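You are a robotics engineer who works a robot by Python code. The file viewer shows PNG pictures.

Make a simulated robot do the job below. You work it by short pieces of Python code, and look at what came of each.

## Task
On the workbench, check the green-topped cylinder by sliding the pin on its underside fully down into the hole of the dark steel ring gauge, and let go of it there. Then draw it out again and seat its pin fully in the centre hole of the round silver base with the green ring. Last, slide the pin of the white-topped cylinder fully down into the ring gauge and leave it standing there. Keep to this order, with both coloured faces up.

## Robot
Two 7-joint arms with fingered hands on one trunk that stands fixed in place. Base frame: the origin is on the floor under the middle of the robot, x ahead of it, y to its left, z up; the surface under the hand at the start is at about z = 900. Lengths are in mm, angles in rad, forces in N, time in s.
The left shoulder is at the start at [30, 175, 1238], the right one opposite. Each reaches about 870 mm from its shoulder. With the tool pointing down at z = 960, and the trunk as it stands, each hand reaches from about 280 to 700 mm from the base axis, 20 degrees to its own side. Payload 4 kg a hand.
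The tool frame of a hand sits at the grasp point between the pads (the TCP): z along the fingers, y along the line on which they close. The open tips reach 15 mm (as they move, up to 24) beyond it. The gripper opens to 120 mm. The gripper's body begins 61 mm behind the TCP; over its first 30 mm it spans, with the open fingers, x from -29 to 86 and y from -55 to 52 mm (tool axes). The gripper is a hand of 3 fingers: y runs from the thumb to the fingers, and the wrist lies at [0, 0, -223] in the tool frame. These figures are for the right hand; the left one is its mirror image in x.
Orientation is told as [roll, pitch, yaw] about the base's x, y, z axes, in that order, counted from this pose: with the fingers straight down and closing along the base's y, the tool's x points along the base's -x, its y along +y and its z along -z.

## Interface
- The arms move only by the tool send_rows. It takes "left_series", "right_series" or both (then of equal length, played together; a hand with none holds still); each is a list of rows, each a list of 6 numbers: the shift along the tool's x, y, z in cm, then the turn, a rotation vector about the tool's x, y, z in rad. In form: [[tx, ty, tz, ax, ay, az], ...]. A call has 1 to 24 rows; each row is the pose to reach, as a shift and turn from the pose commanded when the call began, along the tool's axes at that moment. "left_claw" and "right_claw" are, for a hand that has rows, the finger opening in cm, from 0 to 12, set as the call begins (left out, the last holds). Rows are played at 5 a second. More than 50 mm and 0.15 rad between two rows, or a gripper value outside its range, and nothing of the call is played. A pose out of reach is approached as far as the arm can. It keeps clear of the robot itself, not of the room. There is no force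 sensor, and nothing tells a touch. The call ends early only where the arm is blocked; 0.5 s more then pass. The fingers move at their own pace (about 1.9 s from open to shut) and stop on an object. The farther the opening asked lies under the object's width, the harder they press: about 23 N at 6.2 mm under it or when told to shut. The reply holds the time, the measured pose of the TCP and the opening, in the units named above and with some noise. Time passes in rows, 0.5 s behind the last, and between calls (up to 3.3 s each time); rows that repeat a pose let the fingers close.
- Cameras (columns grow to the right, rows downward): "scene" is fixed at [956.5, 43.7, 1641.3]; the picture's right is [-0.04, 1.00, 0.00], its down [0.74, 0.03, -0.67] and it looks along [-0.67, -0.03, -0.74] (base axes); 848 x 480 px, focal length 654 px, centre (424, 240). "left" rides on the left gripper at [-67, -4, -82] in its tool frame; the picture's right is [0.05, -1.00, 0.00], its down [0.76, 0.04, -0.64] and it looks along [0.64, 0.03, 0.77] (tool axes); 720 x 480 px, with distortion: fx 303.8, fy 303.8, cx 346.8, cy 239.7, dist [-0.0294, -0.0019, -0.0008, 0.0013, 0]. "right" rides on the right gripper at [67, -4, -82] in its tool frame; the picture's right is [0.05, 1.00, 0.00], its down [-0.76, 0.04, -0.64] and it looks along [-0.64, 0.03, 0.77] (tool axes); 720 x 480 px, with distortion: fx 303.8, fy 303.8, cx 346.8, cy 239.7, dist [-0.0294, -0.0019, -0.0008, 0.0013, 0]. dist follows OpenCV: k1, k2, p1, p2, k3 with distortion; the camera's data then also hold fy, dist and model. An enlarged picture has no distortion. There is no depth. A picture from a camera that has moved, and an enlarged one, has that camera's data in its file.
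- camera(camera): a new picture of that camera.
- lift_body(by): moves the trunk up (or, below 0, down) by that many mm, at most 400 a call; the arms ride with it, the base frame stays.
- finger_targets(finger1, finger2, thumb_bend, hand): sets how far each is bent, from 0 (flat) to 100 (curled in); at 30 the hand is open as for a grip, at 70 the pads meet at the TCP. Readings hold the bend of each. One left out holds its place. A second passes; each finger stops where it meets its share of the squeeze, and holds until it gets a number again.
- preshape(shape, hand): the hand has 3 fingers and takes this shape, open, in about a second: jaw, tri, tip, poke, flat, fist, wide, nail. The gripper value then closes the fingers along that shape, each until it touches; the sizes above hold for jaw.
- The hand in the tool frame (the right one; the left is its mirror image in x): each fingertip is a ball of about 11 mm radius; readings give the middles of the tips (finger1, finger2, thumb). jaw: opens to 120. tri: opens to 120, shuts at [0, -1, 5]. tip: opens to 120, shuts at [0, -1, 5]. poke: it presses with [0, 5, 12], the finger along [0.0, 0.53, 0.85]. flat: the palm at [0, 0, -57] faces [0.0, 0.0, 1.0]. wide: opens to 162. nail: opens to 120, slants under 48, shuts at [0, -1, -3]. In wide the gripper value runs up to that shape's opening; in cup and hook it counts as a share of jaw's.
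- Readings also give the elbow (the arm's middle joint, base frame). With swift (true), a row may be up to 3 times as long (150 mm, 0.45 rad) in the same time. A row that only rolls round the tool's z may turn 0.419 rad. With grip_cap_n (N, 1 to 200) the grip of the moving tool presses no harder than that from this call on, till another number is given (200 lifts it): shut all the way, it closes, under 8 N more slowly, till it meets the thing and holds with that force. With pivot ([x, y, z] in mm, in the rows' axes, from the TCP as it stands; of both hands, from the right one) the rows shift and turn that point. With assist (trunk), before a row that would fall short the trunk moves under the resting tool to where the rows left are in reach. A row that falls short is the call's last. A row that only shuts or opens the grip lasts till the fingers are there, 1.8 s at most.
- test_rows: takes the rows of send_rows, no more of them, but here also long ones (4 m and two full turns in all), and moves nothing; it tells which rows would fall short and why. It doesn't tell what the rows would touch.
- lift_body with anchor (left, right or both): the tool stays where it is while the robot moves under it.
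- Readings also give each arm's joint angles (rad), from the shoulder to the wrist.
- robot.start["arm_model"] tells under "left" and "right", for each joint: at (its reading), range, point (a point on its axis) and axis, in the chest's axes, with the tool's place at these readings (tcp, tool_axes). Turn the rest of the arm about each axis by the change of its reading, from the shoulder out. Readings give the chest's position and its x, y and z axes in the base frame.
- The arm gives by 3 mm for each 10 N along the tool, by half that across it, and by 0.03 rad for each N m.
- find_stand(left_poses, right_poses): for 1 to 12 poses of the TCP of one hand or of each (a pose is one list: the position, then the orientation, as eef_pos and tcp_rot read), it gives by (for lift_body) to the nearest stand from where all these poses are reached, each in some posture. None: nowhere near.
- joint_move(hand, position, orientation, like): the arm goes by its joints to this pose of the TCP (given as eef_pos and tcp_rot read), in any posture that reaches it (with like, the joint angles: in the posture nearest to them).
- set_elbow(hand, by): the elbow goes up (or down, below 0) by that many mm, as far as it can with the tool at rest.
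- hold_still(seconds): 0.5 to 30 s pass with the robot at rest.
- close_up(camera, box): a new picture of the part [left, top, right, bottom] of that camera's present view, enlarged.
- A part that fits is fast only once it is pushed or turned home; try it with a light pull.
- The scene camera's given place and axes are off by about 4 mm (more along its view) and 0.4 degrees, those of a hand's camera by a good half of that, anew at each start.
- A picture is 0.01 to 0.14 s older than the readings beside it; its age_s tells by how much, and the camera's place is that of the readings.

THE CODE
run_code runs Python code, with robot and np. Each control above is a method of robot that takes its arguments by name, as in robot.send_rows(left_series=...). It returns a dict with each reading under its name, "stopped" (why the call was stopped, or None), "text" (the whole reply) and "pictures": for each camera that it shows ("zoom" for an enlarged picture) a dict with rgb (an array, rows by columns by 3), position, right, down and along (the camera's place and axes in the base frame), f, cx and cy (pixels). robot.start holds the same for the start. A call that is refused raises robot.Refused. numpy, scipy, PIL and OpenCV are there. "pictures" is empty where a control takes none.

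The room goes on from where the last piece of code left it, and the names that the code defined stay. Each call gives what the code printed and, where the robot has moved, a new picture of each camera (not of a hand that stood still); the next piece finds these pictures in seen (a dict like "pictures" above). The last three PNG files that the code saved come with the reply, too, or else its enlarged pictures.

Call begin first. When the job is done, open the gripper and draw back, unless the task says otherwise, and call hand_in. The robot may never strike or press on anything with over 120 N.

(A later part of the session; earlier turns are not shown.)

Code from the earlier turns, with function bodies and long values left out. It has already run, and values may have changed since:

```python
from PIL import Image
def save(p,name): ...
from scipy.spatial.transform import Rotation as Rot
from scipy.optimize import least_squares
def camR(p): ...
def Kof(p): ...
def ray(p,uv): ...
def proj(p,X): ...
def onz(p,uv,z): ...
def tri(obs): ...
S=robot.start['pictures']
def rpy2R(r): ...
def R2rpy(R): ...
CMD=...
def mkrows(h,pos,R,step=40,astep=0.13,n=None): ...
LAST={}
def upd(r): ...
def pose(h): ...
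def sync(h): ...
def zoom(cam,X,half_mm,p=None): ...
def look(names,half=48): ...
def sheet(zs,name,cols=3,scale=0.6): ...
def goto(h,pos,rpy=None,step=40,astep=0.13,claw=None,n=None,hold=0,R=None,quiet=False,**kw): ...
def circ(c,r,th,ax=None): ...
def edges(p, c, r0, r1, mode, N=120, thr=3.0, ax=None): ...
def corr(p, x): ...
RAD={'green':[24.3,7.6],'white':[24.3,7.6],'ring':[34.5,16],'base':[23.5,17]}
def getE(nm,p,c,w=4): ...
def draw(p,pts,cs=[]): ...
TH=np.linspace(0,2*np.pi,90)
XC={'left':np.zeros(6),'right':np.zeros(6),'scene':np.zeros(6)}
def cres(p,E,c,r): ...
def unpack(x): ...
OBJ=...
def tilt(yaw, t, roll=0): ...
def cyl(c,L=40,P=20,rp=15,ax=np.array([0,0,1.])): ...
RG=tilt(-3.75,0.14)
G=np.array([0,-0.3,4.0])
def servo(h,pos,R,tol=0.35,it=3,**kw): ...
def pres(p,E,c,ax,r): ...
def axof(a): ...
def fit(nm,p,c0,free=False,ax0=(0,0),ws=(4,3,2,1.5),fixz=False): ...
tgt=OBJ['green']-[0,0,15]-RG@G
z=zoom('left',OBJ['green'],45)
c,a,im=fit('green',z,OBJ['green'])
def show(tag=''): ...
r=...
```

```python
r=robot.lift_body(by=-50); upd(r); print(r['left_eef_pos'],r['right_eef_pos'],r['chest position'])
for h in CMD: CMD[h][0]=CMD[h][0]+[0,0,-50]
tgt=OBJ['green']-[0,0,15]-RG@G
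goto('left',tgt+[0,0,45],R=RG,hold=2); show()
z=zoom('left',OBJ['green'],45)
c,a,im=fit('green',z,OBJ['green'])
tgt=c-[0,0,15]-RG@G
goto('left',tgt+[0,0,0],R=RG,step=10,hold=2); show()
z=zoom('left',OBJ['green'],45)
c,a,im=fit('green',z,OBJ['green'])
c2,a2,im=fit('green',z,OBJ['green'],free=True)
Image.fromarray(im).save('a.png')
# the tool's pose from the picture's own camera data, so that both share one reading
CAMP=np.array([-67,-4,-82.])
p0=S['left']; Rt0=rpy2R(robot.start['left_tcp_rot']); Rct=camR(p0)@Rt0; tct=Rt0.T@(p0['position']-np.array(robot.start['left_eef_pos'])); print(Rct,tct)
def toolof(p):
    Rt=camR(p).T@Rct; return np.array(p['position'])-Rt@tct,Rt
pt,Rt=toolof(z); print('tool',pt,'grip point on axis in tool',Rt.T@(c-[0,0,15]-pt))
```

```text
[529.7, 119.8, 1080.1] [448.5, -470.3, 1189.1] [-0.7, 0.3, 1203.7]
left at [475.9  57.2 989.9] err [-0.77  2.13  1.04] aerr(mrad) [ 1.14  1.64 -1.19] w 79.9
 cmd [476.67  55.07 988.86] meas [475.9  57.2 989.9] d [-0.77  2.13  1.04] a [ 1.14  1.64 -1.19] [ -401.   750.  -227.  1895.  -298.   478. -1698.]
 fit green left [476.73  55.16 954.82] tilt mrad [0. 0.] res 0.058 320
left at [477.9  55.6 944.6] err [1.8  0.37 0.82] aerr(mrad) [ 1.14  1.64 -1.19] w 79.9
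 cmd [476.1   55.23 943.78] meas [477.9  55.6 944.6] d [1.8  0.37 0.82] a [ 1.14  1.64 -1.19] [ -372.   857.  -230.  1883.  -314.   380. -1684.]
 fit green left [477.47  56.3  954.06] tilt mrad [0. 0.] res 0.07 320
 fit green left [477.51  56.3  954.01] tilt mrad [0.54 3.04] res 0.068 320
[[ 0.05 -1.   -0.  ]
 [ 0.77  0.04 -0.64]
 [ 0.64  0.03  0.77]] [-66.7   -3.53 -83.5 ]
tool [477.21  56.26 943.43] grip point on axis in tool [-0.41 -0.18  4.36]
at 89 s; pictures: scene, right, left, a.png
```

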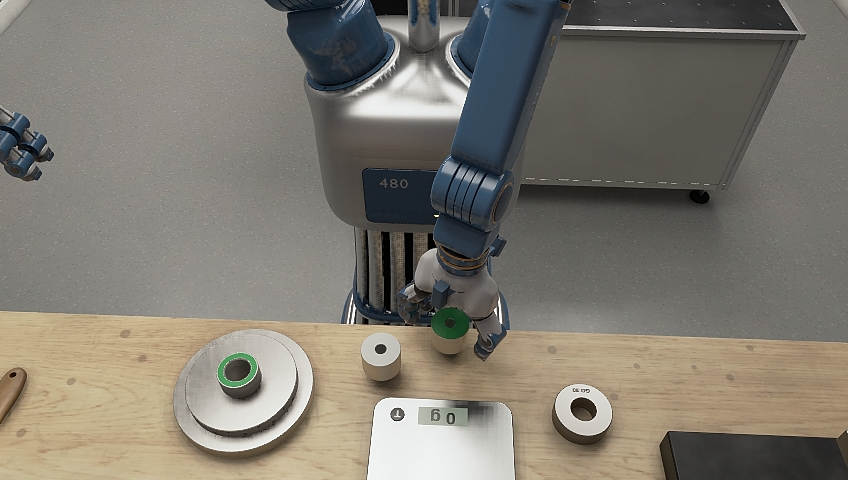

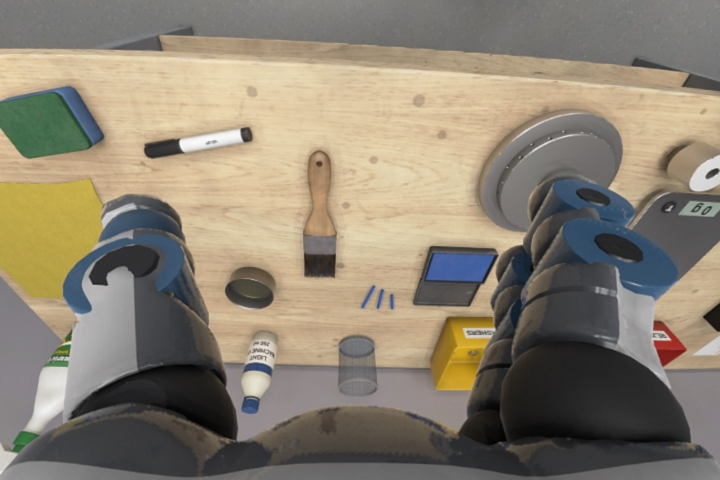

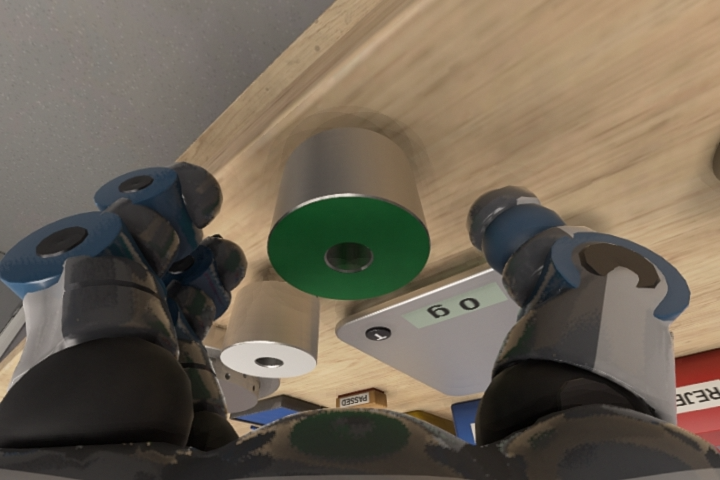

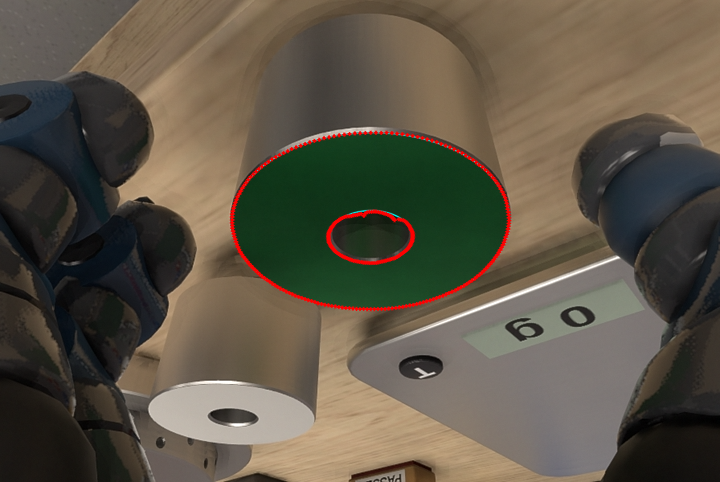

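```python
def held(nm,half=45,ax0=(0,0),c0=None):
    p=robot.camera(camera='left')['pictures']['left']; pt,Rt=toolof(p)
    if c0 is None: c0=pt+Rt@(G+RG.T@[0,0,15])
    z=zoom('left',c0,half,p); pt,Rt=toolof(z)
    c,a,im=fit(nm,z,c0,free=True,ax0=ax0,ws=(5,4,3,2,1.5))
    ct=Rt.T@(c-pt); at=Rt.T@axof(a)
    print('  in tool: top',ct,'axis',at*1000,'(upright at RG:',RG.T@[0,0,1000.],')')
    return c,a,ct,at,im,z
r=goto('left',CMD['left'][0],claw=5.8,hold=4); print(r['left_fingertips'])
r=goto('left',CMD['left'][0],claw=3.0,hold=8); print(r['left_fingertips'],r['left_bend'])
c,a,ct,at,im,z=held('green')
r=goto('left',CMD['left'][0]+[0,0,15],step=5,hold=2); print(r['left_fingertips'],r['left_bend'])
c,a,ct,at,im,z=held('green')
Image.fromarray(im).save('a.png')
save(zoom('scene',c-[0,0,25],50),'b.png')
```

```text
left at [477.9  55.4 944.7] err [1.8  0.17 0.92] aerr(mrad) [ 1.14  1.64 -1.19] w 56.8
[[-15.1, 39.1, 5.6], [15.1, 39.4, 5.9], [0.4, -40.2, 4.2]]
left at [476.3  56.2 944.2] err [0.2  0.97 0.42] aerr(mrad) [ 1.14  1.64 -1.19] w 42.5
[[-16.4, 31.9, 4.2], [15.8, 29.2, 3.9], [0.4, -31.2, 1.9]] [56.0, 57.0, 56.0]
 fit green left [472.72  54.38 956.04] tilt mrad [-29.44  -6.37] res 0.063 304
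  in tool: top [  0.63   2.75 -11.98] axis [ 116.13   22.8  -992.97] (upright at RG: [ 139.54    0.   -990.22] )
left at [477.   53.9 960.8] err [ 0.9  -1.33  2.02] aerr(mrad) [ 1.14  1.64 -1.19] w 42.7
[[-16.4, 31.3, 3.9], [15.8, 29.2, 3.9], [0.4, -31.2, 1.9]] [57.0, 57.0, 56.0]
 fit green left [473.37  51.9  970.85] tilt mrad [-25.72  -4.88] res 0.06 307
  in tool: top [  0.7    2.65 -12.04] axis [ 117.62   19.35 -992.87] (upright at RG: [ 139.54    0.   -990.22] )
at 95 s; pictures: scene, left, a.png, b.png
```

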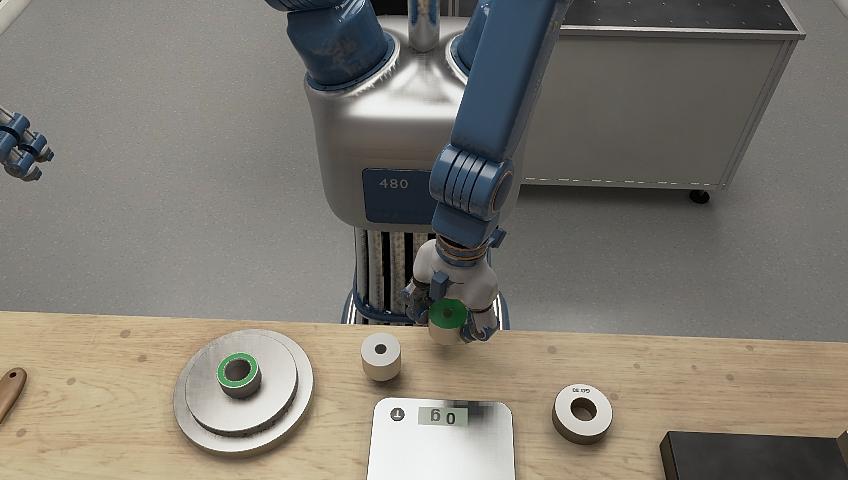

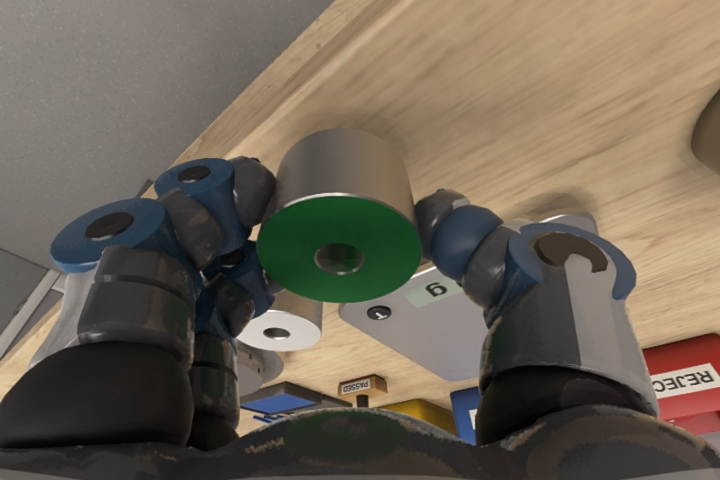

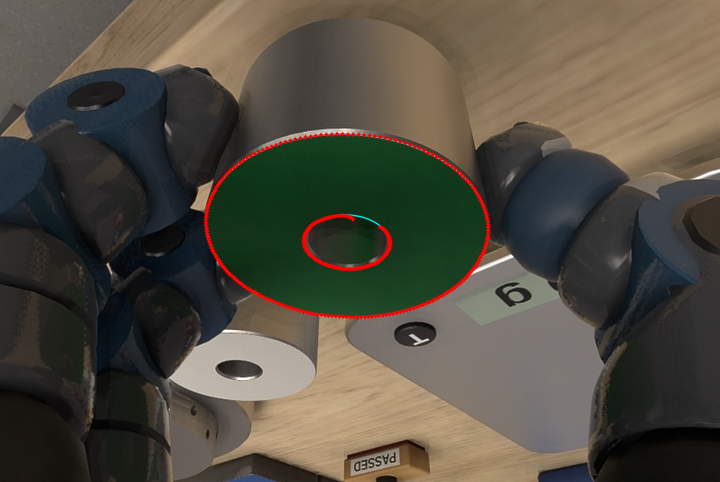

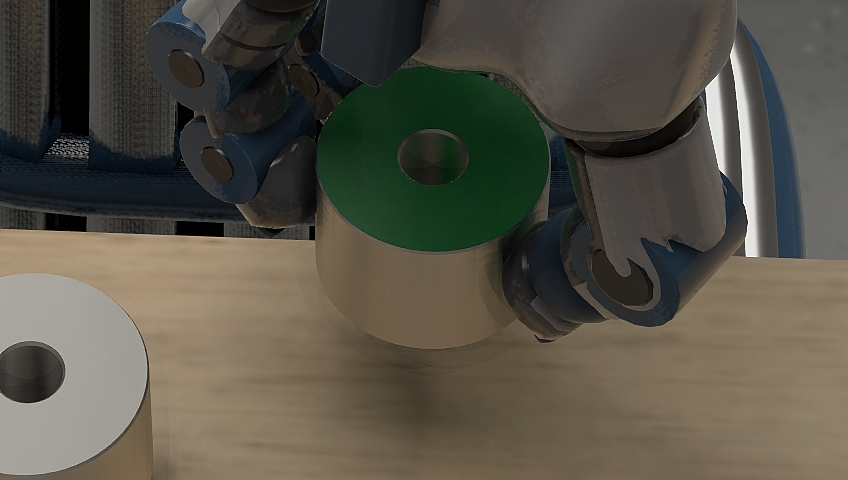

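```python
LEN=52.5
def upright(at,Rref=RG):
    v=Rref@at; k=np.cross(v,[0,0,1.]); return Rot.from_rotvec(k/np.linalg.norm(k)*np.arcsin(np.linalg.norm(k))).as_matrix()@Rref
RH=upright(at); tipt=ct-at*LEN
goto('left',CMD['left'][0]+[0,0,55],step=15)
goto('left',OBJ['ring']+[0,0,60]-RH@tipt,R=RH,step=25,hold=2)
RS=tilt(1.57,-0.3)
rows=mkrows('right',(540,-60,1020),RS,n=12); print(robot.test_rows(right_series=rows)['text'])
c,a,ct,at,im,z=held('green')
z=zoom('left',OBJ['ring'],50); cr,_,im2=fit('ring',z,OBJ['ring'])
sheet([im,im2],'a.png',cols=2,scale=1)
```

```text
left at [ 477.4   55.4 1012.6] err [ 1.3   0.17 -1.18] aerr(mrad) [ 1.14  1.64 -1.19] w 42.4
left at [ 577.9  219.4 1027.4] err [ 0.36 -1.59 -0.23] aerr(mrad) [-0.31 -4.78 -0.39] w 41.8
every row is in reach
right fingertips at the last pose, as now bent (base frame): [[468.0, -73.0, 1010.0], [468.0, -44.0, 1019.0], [610.0, -59.0, 1016.0]]
 fit green left [ 575.    218.19 1037.57] tilt mrad [-4.47  1.73] res 0.041 320
  in tool: top [  0.73   2.61 -11.73] axis [ 114.03   20.88 -993.26] (upright at RG: [ 139.54    0.   -990.22] )
 fit ring left [575.56 220.13 925.73] tilt mrad [0. 0.] res 0.059 258
at 99 s; pictures: scene, left, a.png
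```

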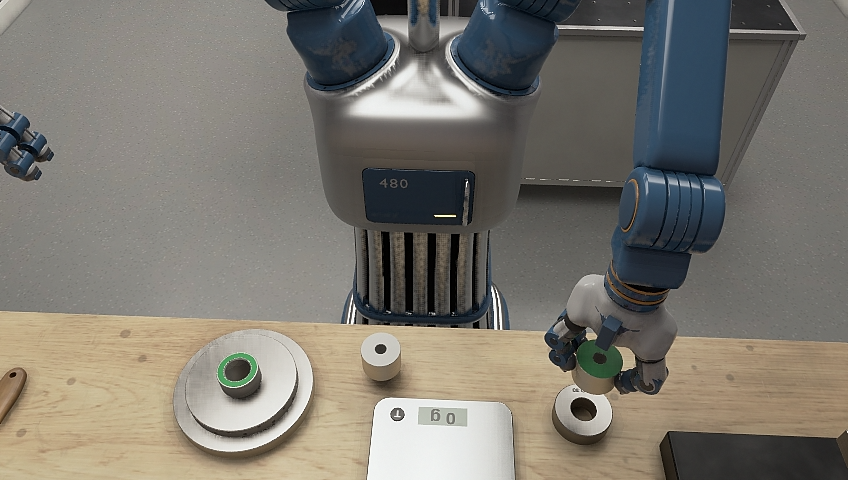

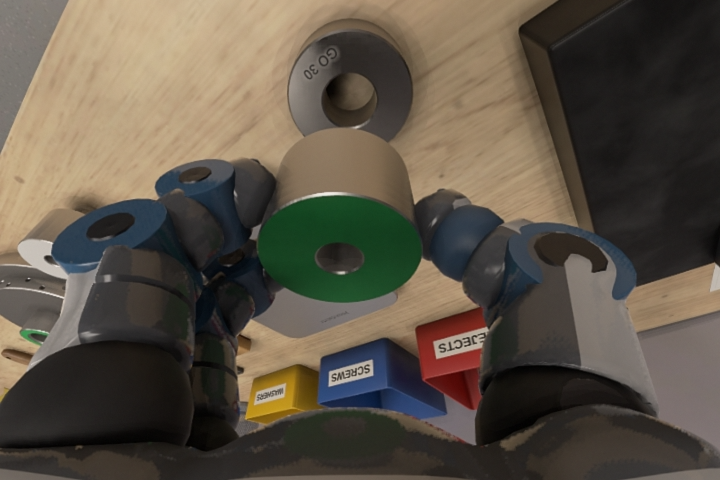

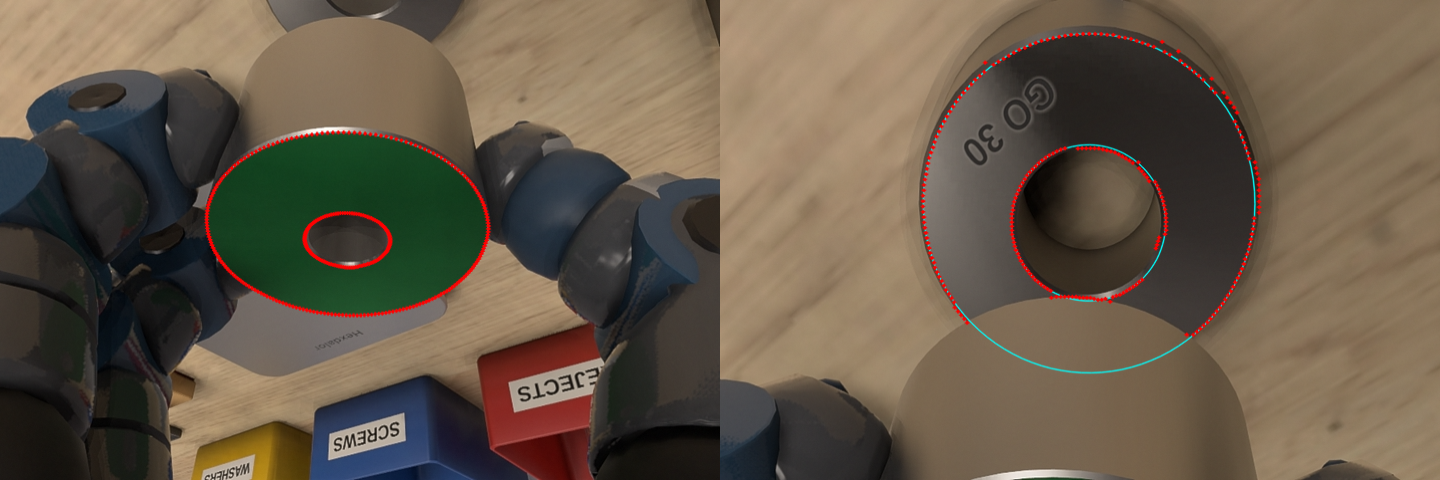

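```python
goto('right',(520,-200,1100),R=RS)
goto('right',(540,-60,1020),R=RS)
goto('left',CMD['left'][0]+[0.3,0.8,-50],step=10,hold=2)
c,a,ct,at,im,z=held('green')
z=zoom('left',OBJ['ring'],55); cr,_,im2=fit('ring',z,OBJ['ring'])
print('tip - ring',c-axof(a)*LEN-cr)
sheet([im,im2],'a.png',cols=2,scale=1)
zr=zoom('right',OBJ['ring']+[0,0,15],42); save(zr,'b.png')
zs=zoom('scene',OBJ['ring']+[0,0,20],55); save(zs,'c.png')
```

```text
right at [ 518.8 -197.8 1097.6] err [-1.2  2.2 -2.4] aerr(mrad) [3. 0. 3.] w 119.8
right at [ 538.6  -60.8 1020.5] err [-1.4 -0.8  0.5] aerr(mrad) [ 2. -0. -1.] w 119.8
left at [576.9 222.9 977.3] err [-0.94  1.11 -0.33] aerr(mrad) [-0.31 -4.78 -0.39] w 41.7
 fit green left [575.79 220.21 988.65] tilt mrad [-2.2  13.86] res 0.051 320
  in tool: top [  0.69   1.97 -11.5 ] axis [ 112.15    7.08 -993.67] (upright at RG: [ 139.54    0.   -990.22] )
 fit ring left [576.08 219.71 926.63] tilt mrad [0. 0.] res 0.083 174
tip - ring [-0.17 -0.22  9.52]
at 105 s; pictures: scene, right, left, a.png, b.png, c.png
```

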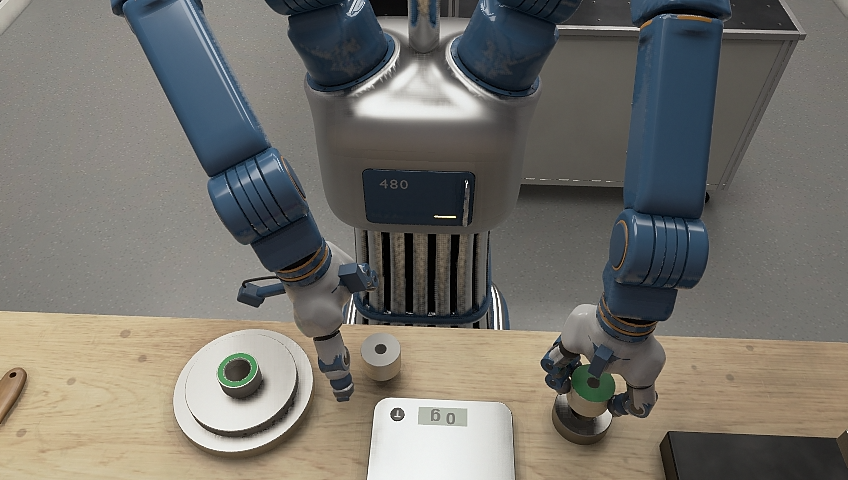

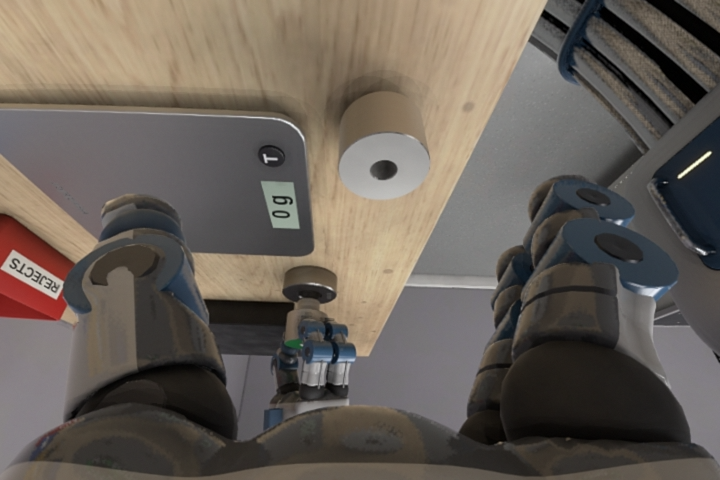

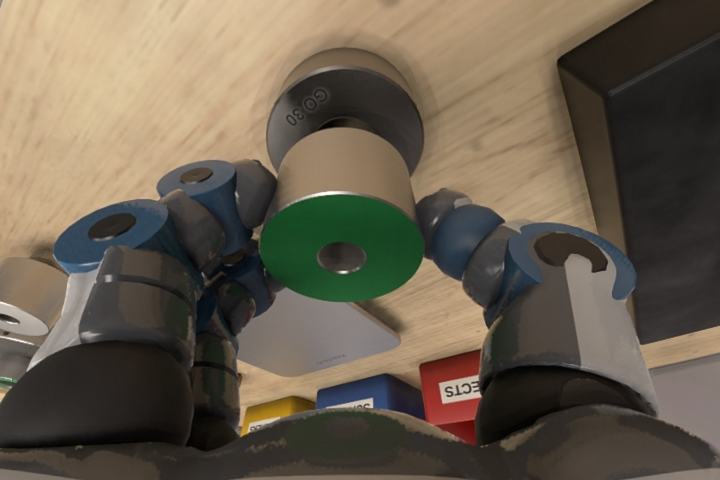

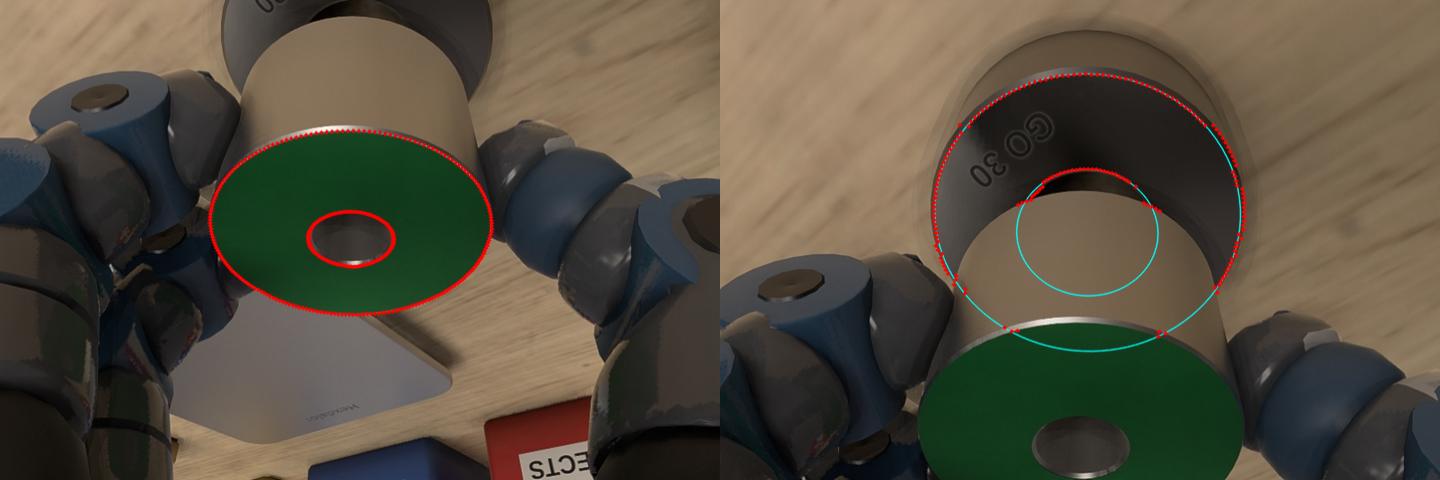

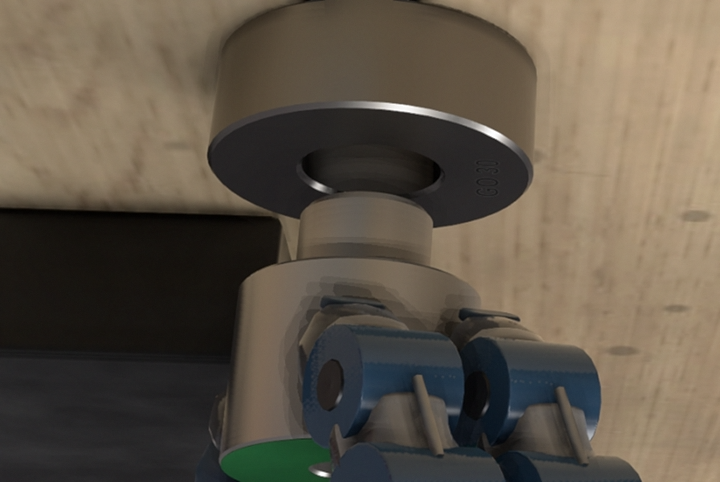

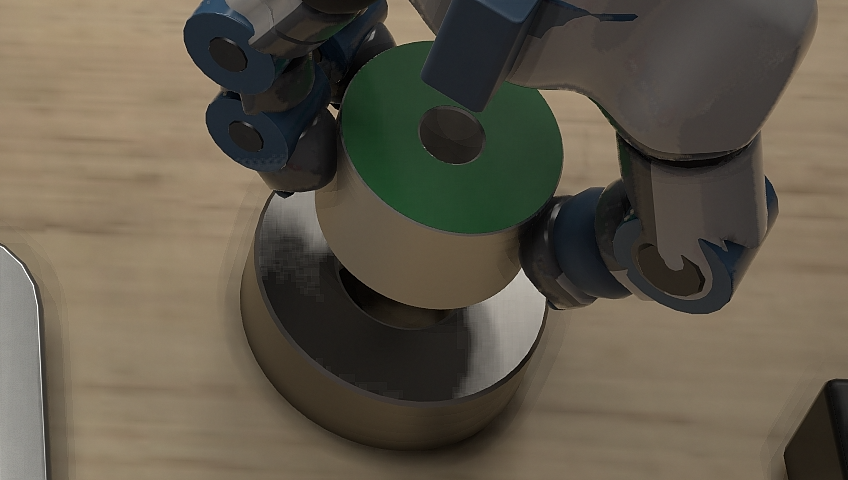

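```python
def state(nm,hole,side=True,half=42):
    global c,a,ct,at,cr
    c,a,ct,at,im,z=held(nm)
    z=zoom('left',OBJ[hole],55 if hole=='ring' else 42); cr,_,im2=fit(hole,z,OBJ[hole],ws=(3,2,1.5))
    e=c-axof(a)*LEN-cr
    print('==> tip - hole',e,'top above hole',(c-cr).round(2),'tilt',a*1000)
    ims=[im,im2]
    if side: ims.append(zoom('right',OBJ[hole]+[0,0,12],half)['rgb'][::-1,::-1])
    ims.append(zoom('scene',OBJ[hole]+[0,0,15],55)['rgb'][:,64:784])
    sheet([np.ascontiguousarray(i) for i in ims],'a.png',cols=2,scale=1)
    return e
def adjust(d,da=None,step=2,hold=1):
    # shift the pin's tip by d and take out the lean da, turning about the tip
    p0,Ra=CMD['left']; tipt=ct-at*LEN; R=Ra
    if da is not None:
        k=np.cross(axof(da),[0,0,1.]); R=Rot.from_rotvec(k).as_matrix()@Ra
    return goto('left',p0+Ra@tipt+np.array(d,float)-R@tipt,R=R,step=step,hold=hold)
adjust([0.2,0.2,-6],a*0.8)
e=state('green','ring')
```

```text
left at [578.2 221.4 972.6] err [ 0.08 -0.14  0.96] aerr(mrad) [-0.31 -4.5   0.5 ] w 41.7
 fit green left [575.39 220.62 983.31] tilt mrad [0.26 3.27] res 0.047 320
  in tool: top [  0.68   1.97 -11.5 ] axis [ 112.4     7.3  -993.64] (upright at RG: [ 139.54    0.   -990.22] )
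 fit ring left [575.39 219.74 926.37] tilt mrad [0. 0.] res 0.086 163
==> tip - hole [-0.01  0.71  4.44] top above hole [-0.    0.88 56.94] tilt [0.26 3.27]
at 106 s; pictures: scene, left, a.png
```

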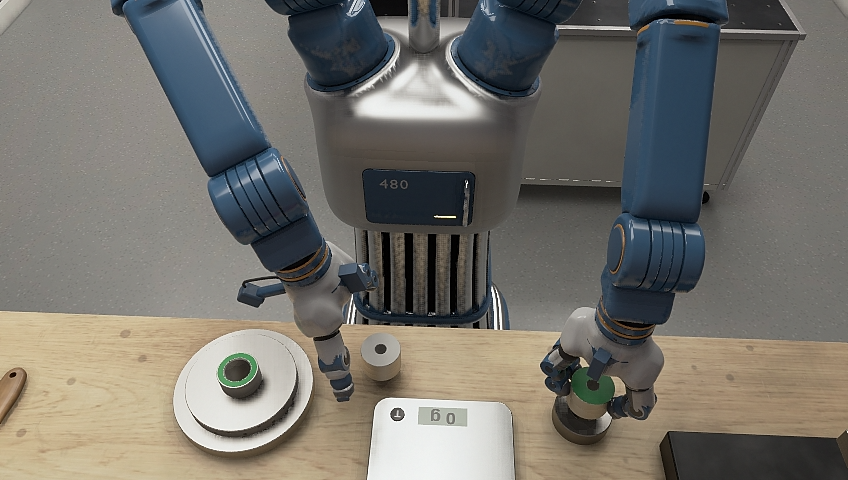

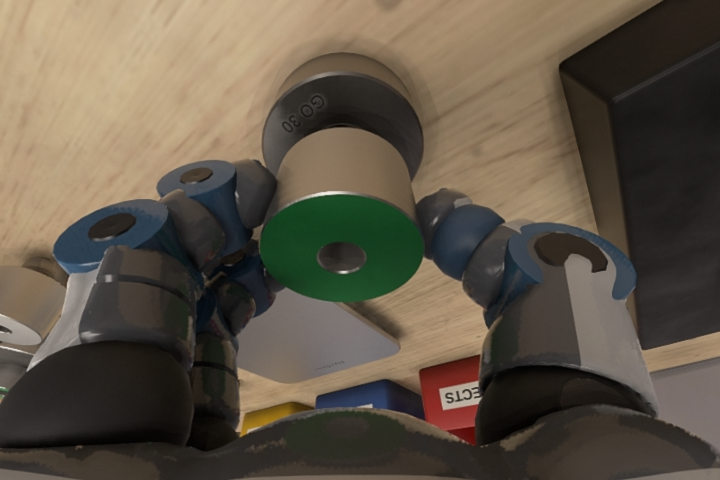

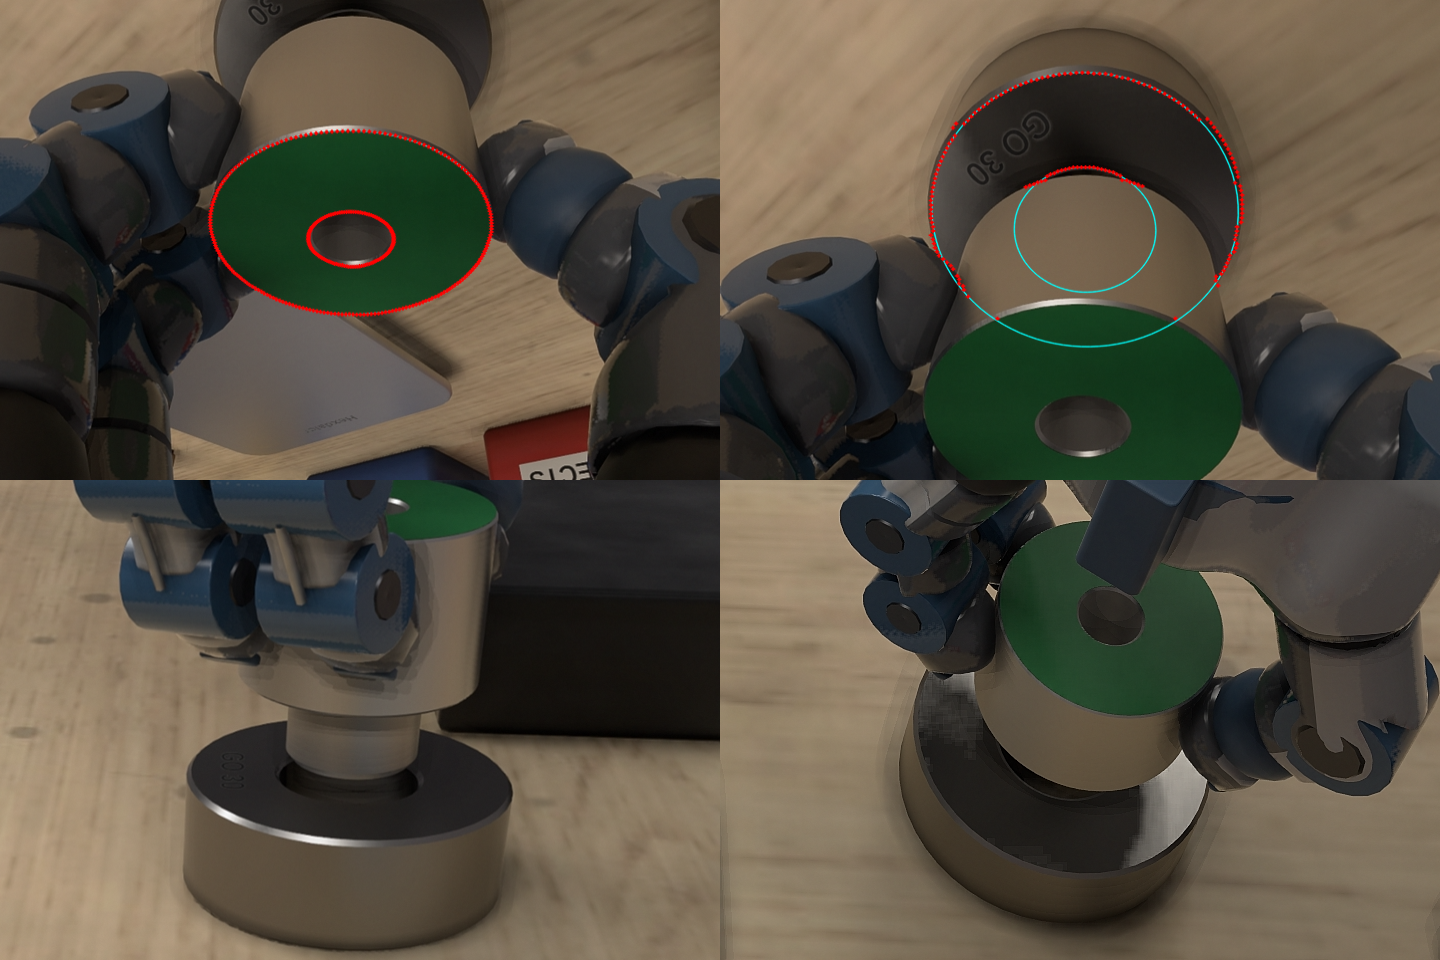

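```python
adjust([0.0,-0.5,-10],None,step=1.2)
e=state('green','ring')
```

```text
left at [577.9 218.5 961.3] err [-0.22 -2.54 -0.34] aerr(mrad) [-0.31 -4.5   0.5 ] w 41.7
 fit green left [576.68 217.92 972.91] tilt mrad [0.57 4.62] res 0.046 320
  in tool: top [  0.66   1.96 -11.48] axis [ 112.11    6.42 -993.67] (upright at RG: [ 139.54    0.   -990.22] )
 fit ring left [576.19 218.37 925.93] tilt mrad [0. 0.] res 0.076 138
==> tip - hole [ 0.46 -0.69 -5.52] top above hole [ 0.49 -0.45 46.98] tilt [0.57 4.62]
at 109 s; pictures: scene, left, a.png
```

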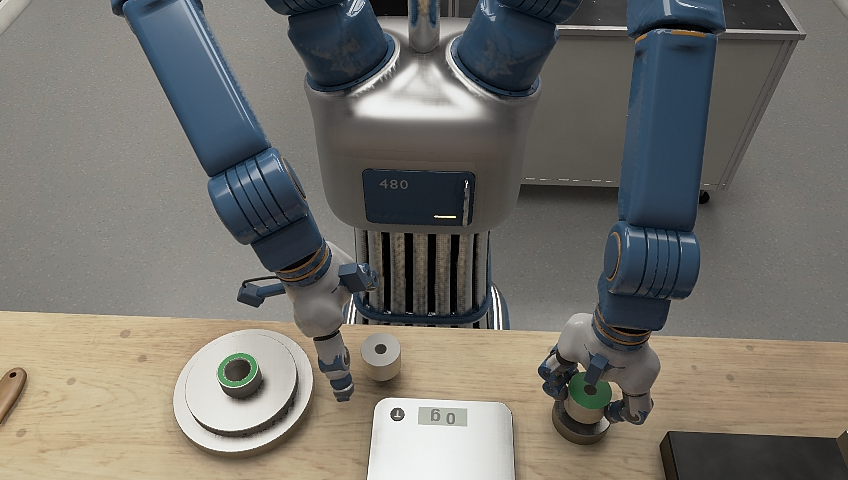

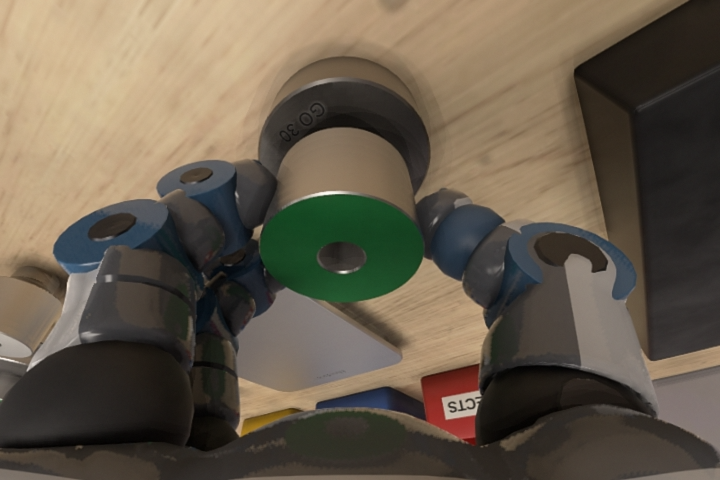

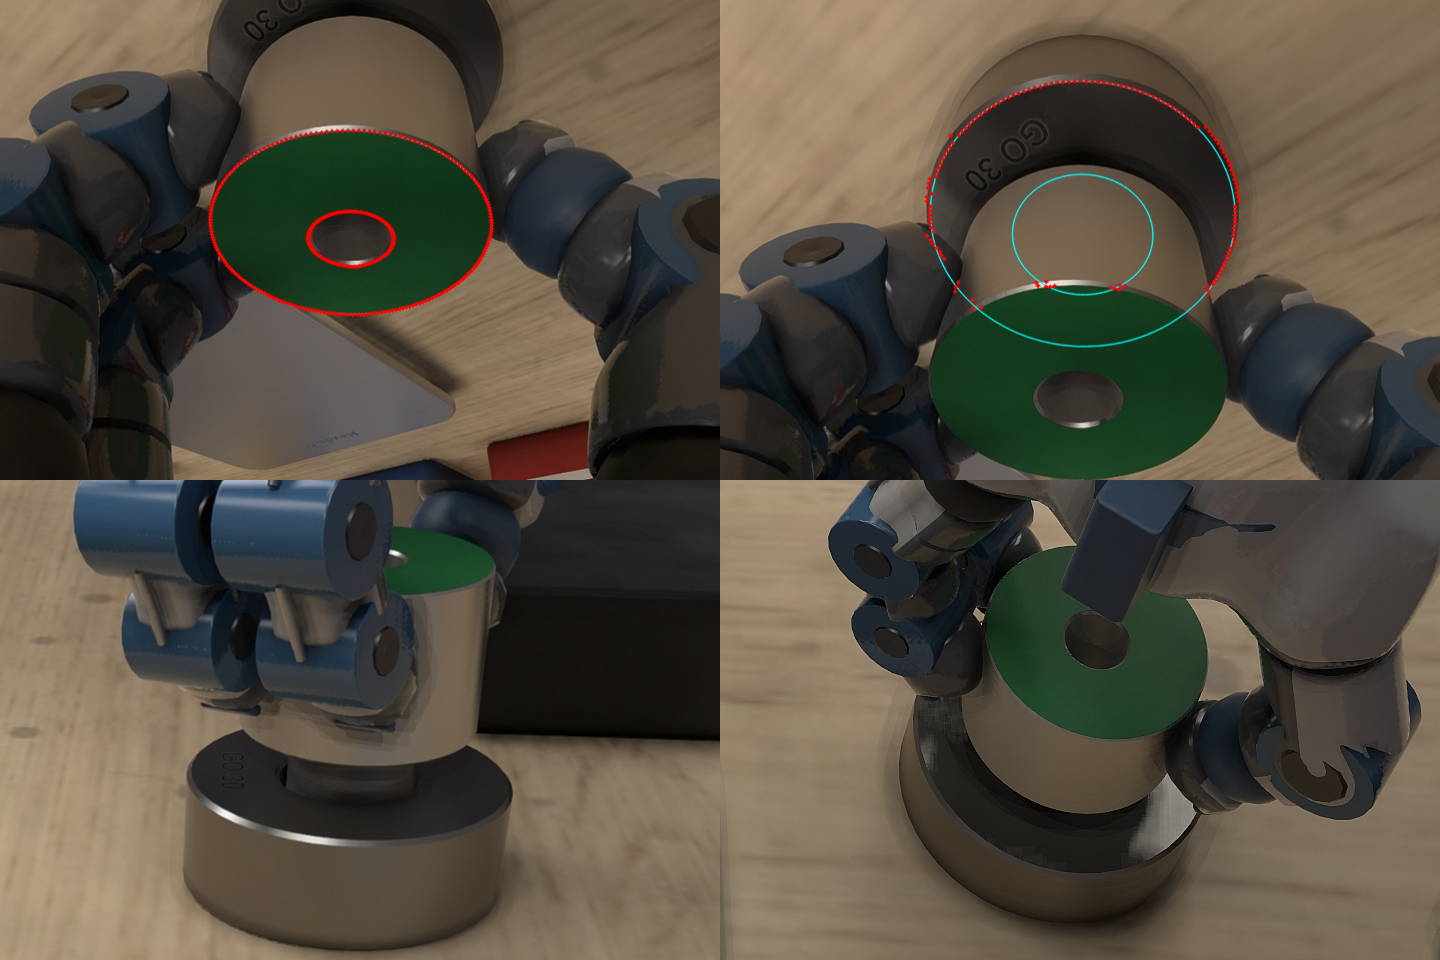

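```python
adjust([-0.3,0.6,-12.5],None,step=1.5)
e=state('green','ring')
```

```text
left at [578.7 221.  949.7] err [ 0.88 -0.64  0.56] aerr(mrad) [-1.45 -6.14  0.5 ] w 41.7
 fit green left [577.46 220.2  961.91] tilt mrad [5.02 5.23] res 0.041 320
  in tool: top [  0.65   1.88 -11.56] axis [ 115.71    3.97 -993.28] (upright at RG: [ 139.54    0.   -990.22] )
 fit ring left [577.04 219.9  926.53] tilt mrad [0. 0.] res 0.069 108
==> tip - hole [  0.16   0.03 -17.11] top above hole [ 0.42  0.3  35.38] tilt [5.02 5.23]
at 111 s; pictures: scene, left, a.png
```

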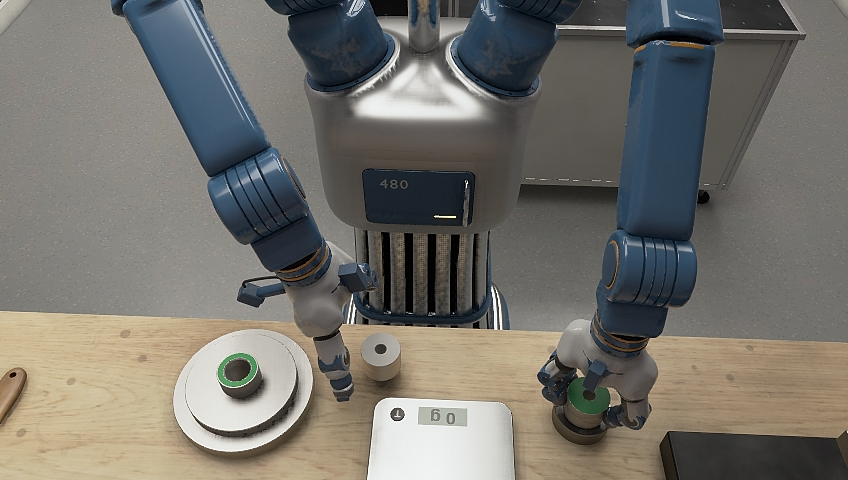

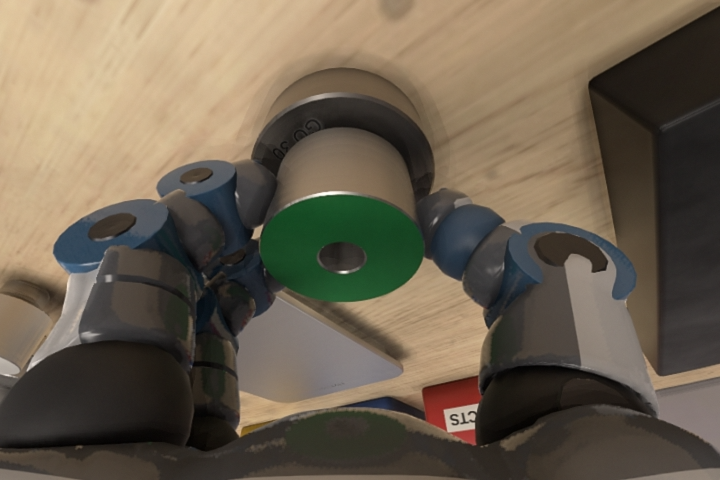

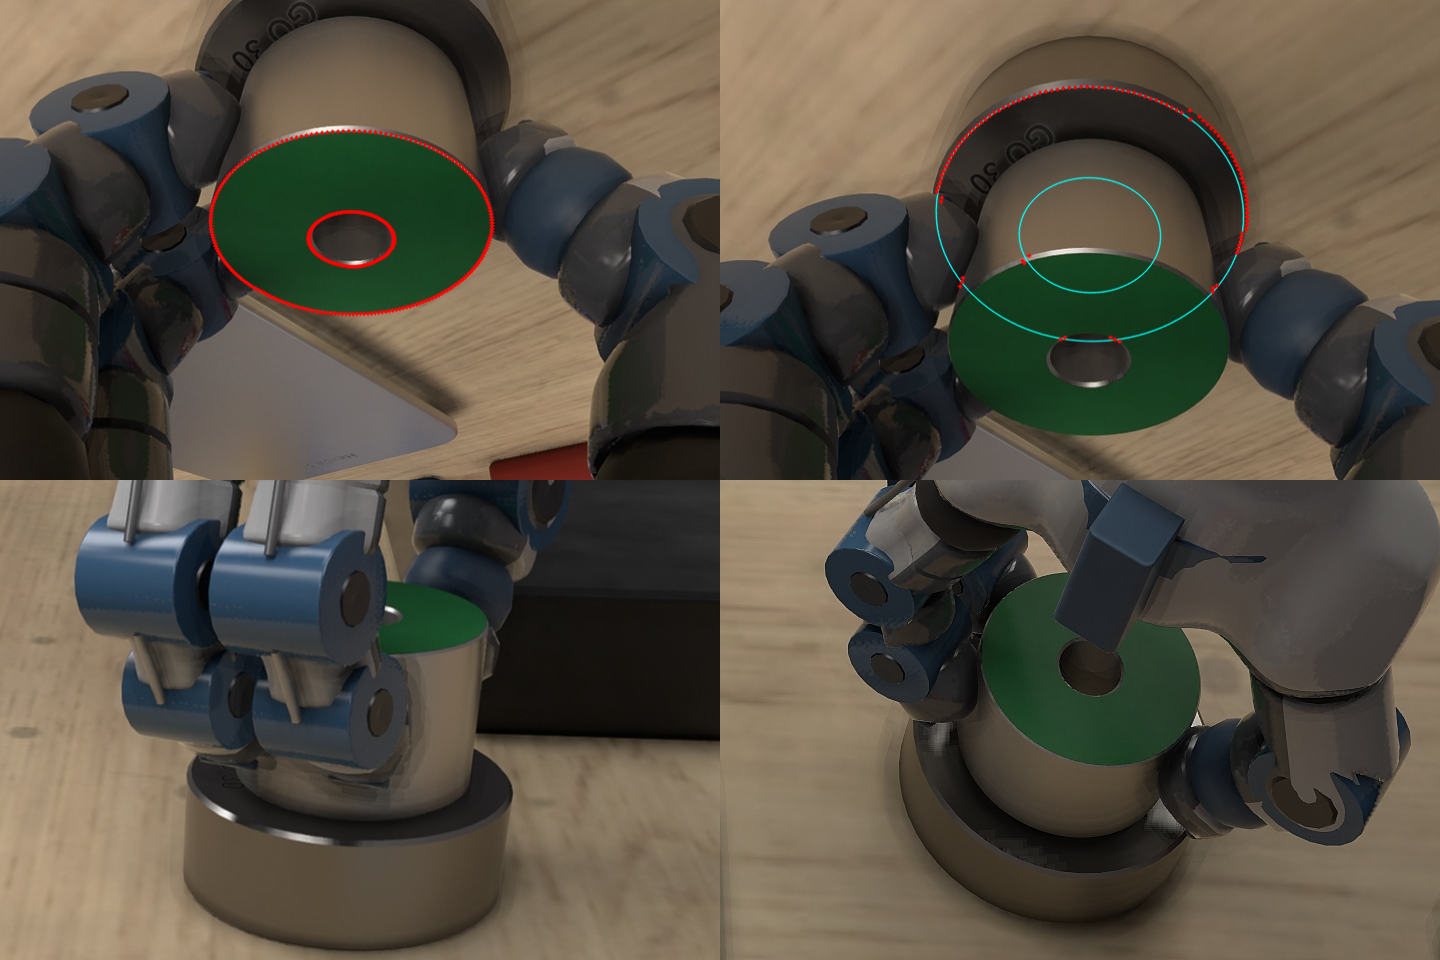

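```python
adjust([0,0,-1.2],None,step=1.5,hold=2)
e=state('green','ring')
goto('left',CMD['left'][0],claw=8.0,hold=7)
goto('left',CMD['left'][0]+[0,0,75],R=RG,step=12,hold=2)
upd(robot.hold_still(seconds=2))
z=zoom('left',OBJ['ring']+[0,0,15],50)
cg,ag,im=fit('green',z,OBJ['ring']+[0,0,35],free=True); cr,_,im2=fit('ring',z,OBJ['ring'],ws=(3,2,1.5)); print(cg-cr)
sheet([im,im2,np.ascontiguousarray(zoom('right',OBJ['ring']+[0,0,8],42)['rgb'][::-1,::-1]),np.ascontiguousarray(zoom('scene',OBJ['ring']+[0,0,15],55)['rgb'][:,64:784])],'a.png',cols=2,scale=1)
```

```text
left at [578.5 221.  949.5] err [ 0.68 -0.64  1.56] aerr(mrad) [-1.45 -6.14  0.5 ] w 41.9
 fit green left [577.41 220.36 961.92] tilt mrad [9.29 7.57] res 0.041 320
  in tool: top [  0.76   1.73 -11.83] axis [ 118.16    0.13 -992.99] (upright at RG: [ 139.54    0.   -990.22] )
 fit ring left [577.02 219.97 926.52] tilt mrad [0. 0.] res 0.074 108
==> tip - hole [ -0.09  -0.01 -17.1 ] top above hole [ 0.39  0.39 35.4 ] tilt [9.29 7.57]
left at [578.5 222.  947.8] err [ 0.68  0.36 -0.14] aerr(mrad) [-0.31 -4.5   0.5 ] w 79.5
left at [ 578.9  223.5 1024.2] err [1.08 1.86 1.26] aerr(mrad) [-1.14 -1.64  1.81] w 79.5
 fit green left [576.51 219.09 961.93] tilt mrad [5.53 3.99] res 0.029 320
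 fit ring left [575.95 218.79 927.2 ] tilt mrad [0. 0.] res 0.046 147
[ 0.57  0.3  34.73]
at 118 s; pictures: scene, left, a.png
```

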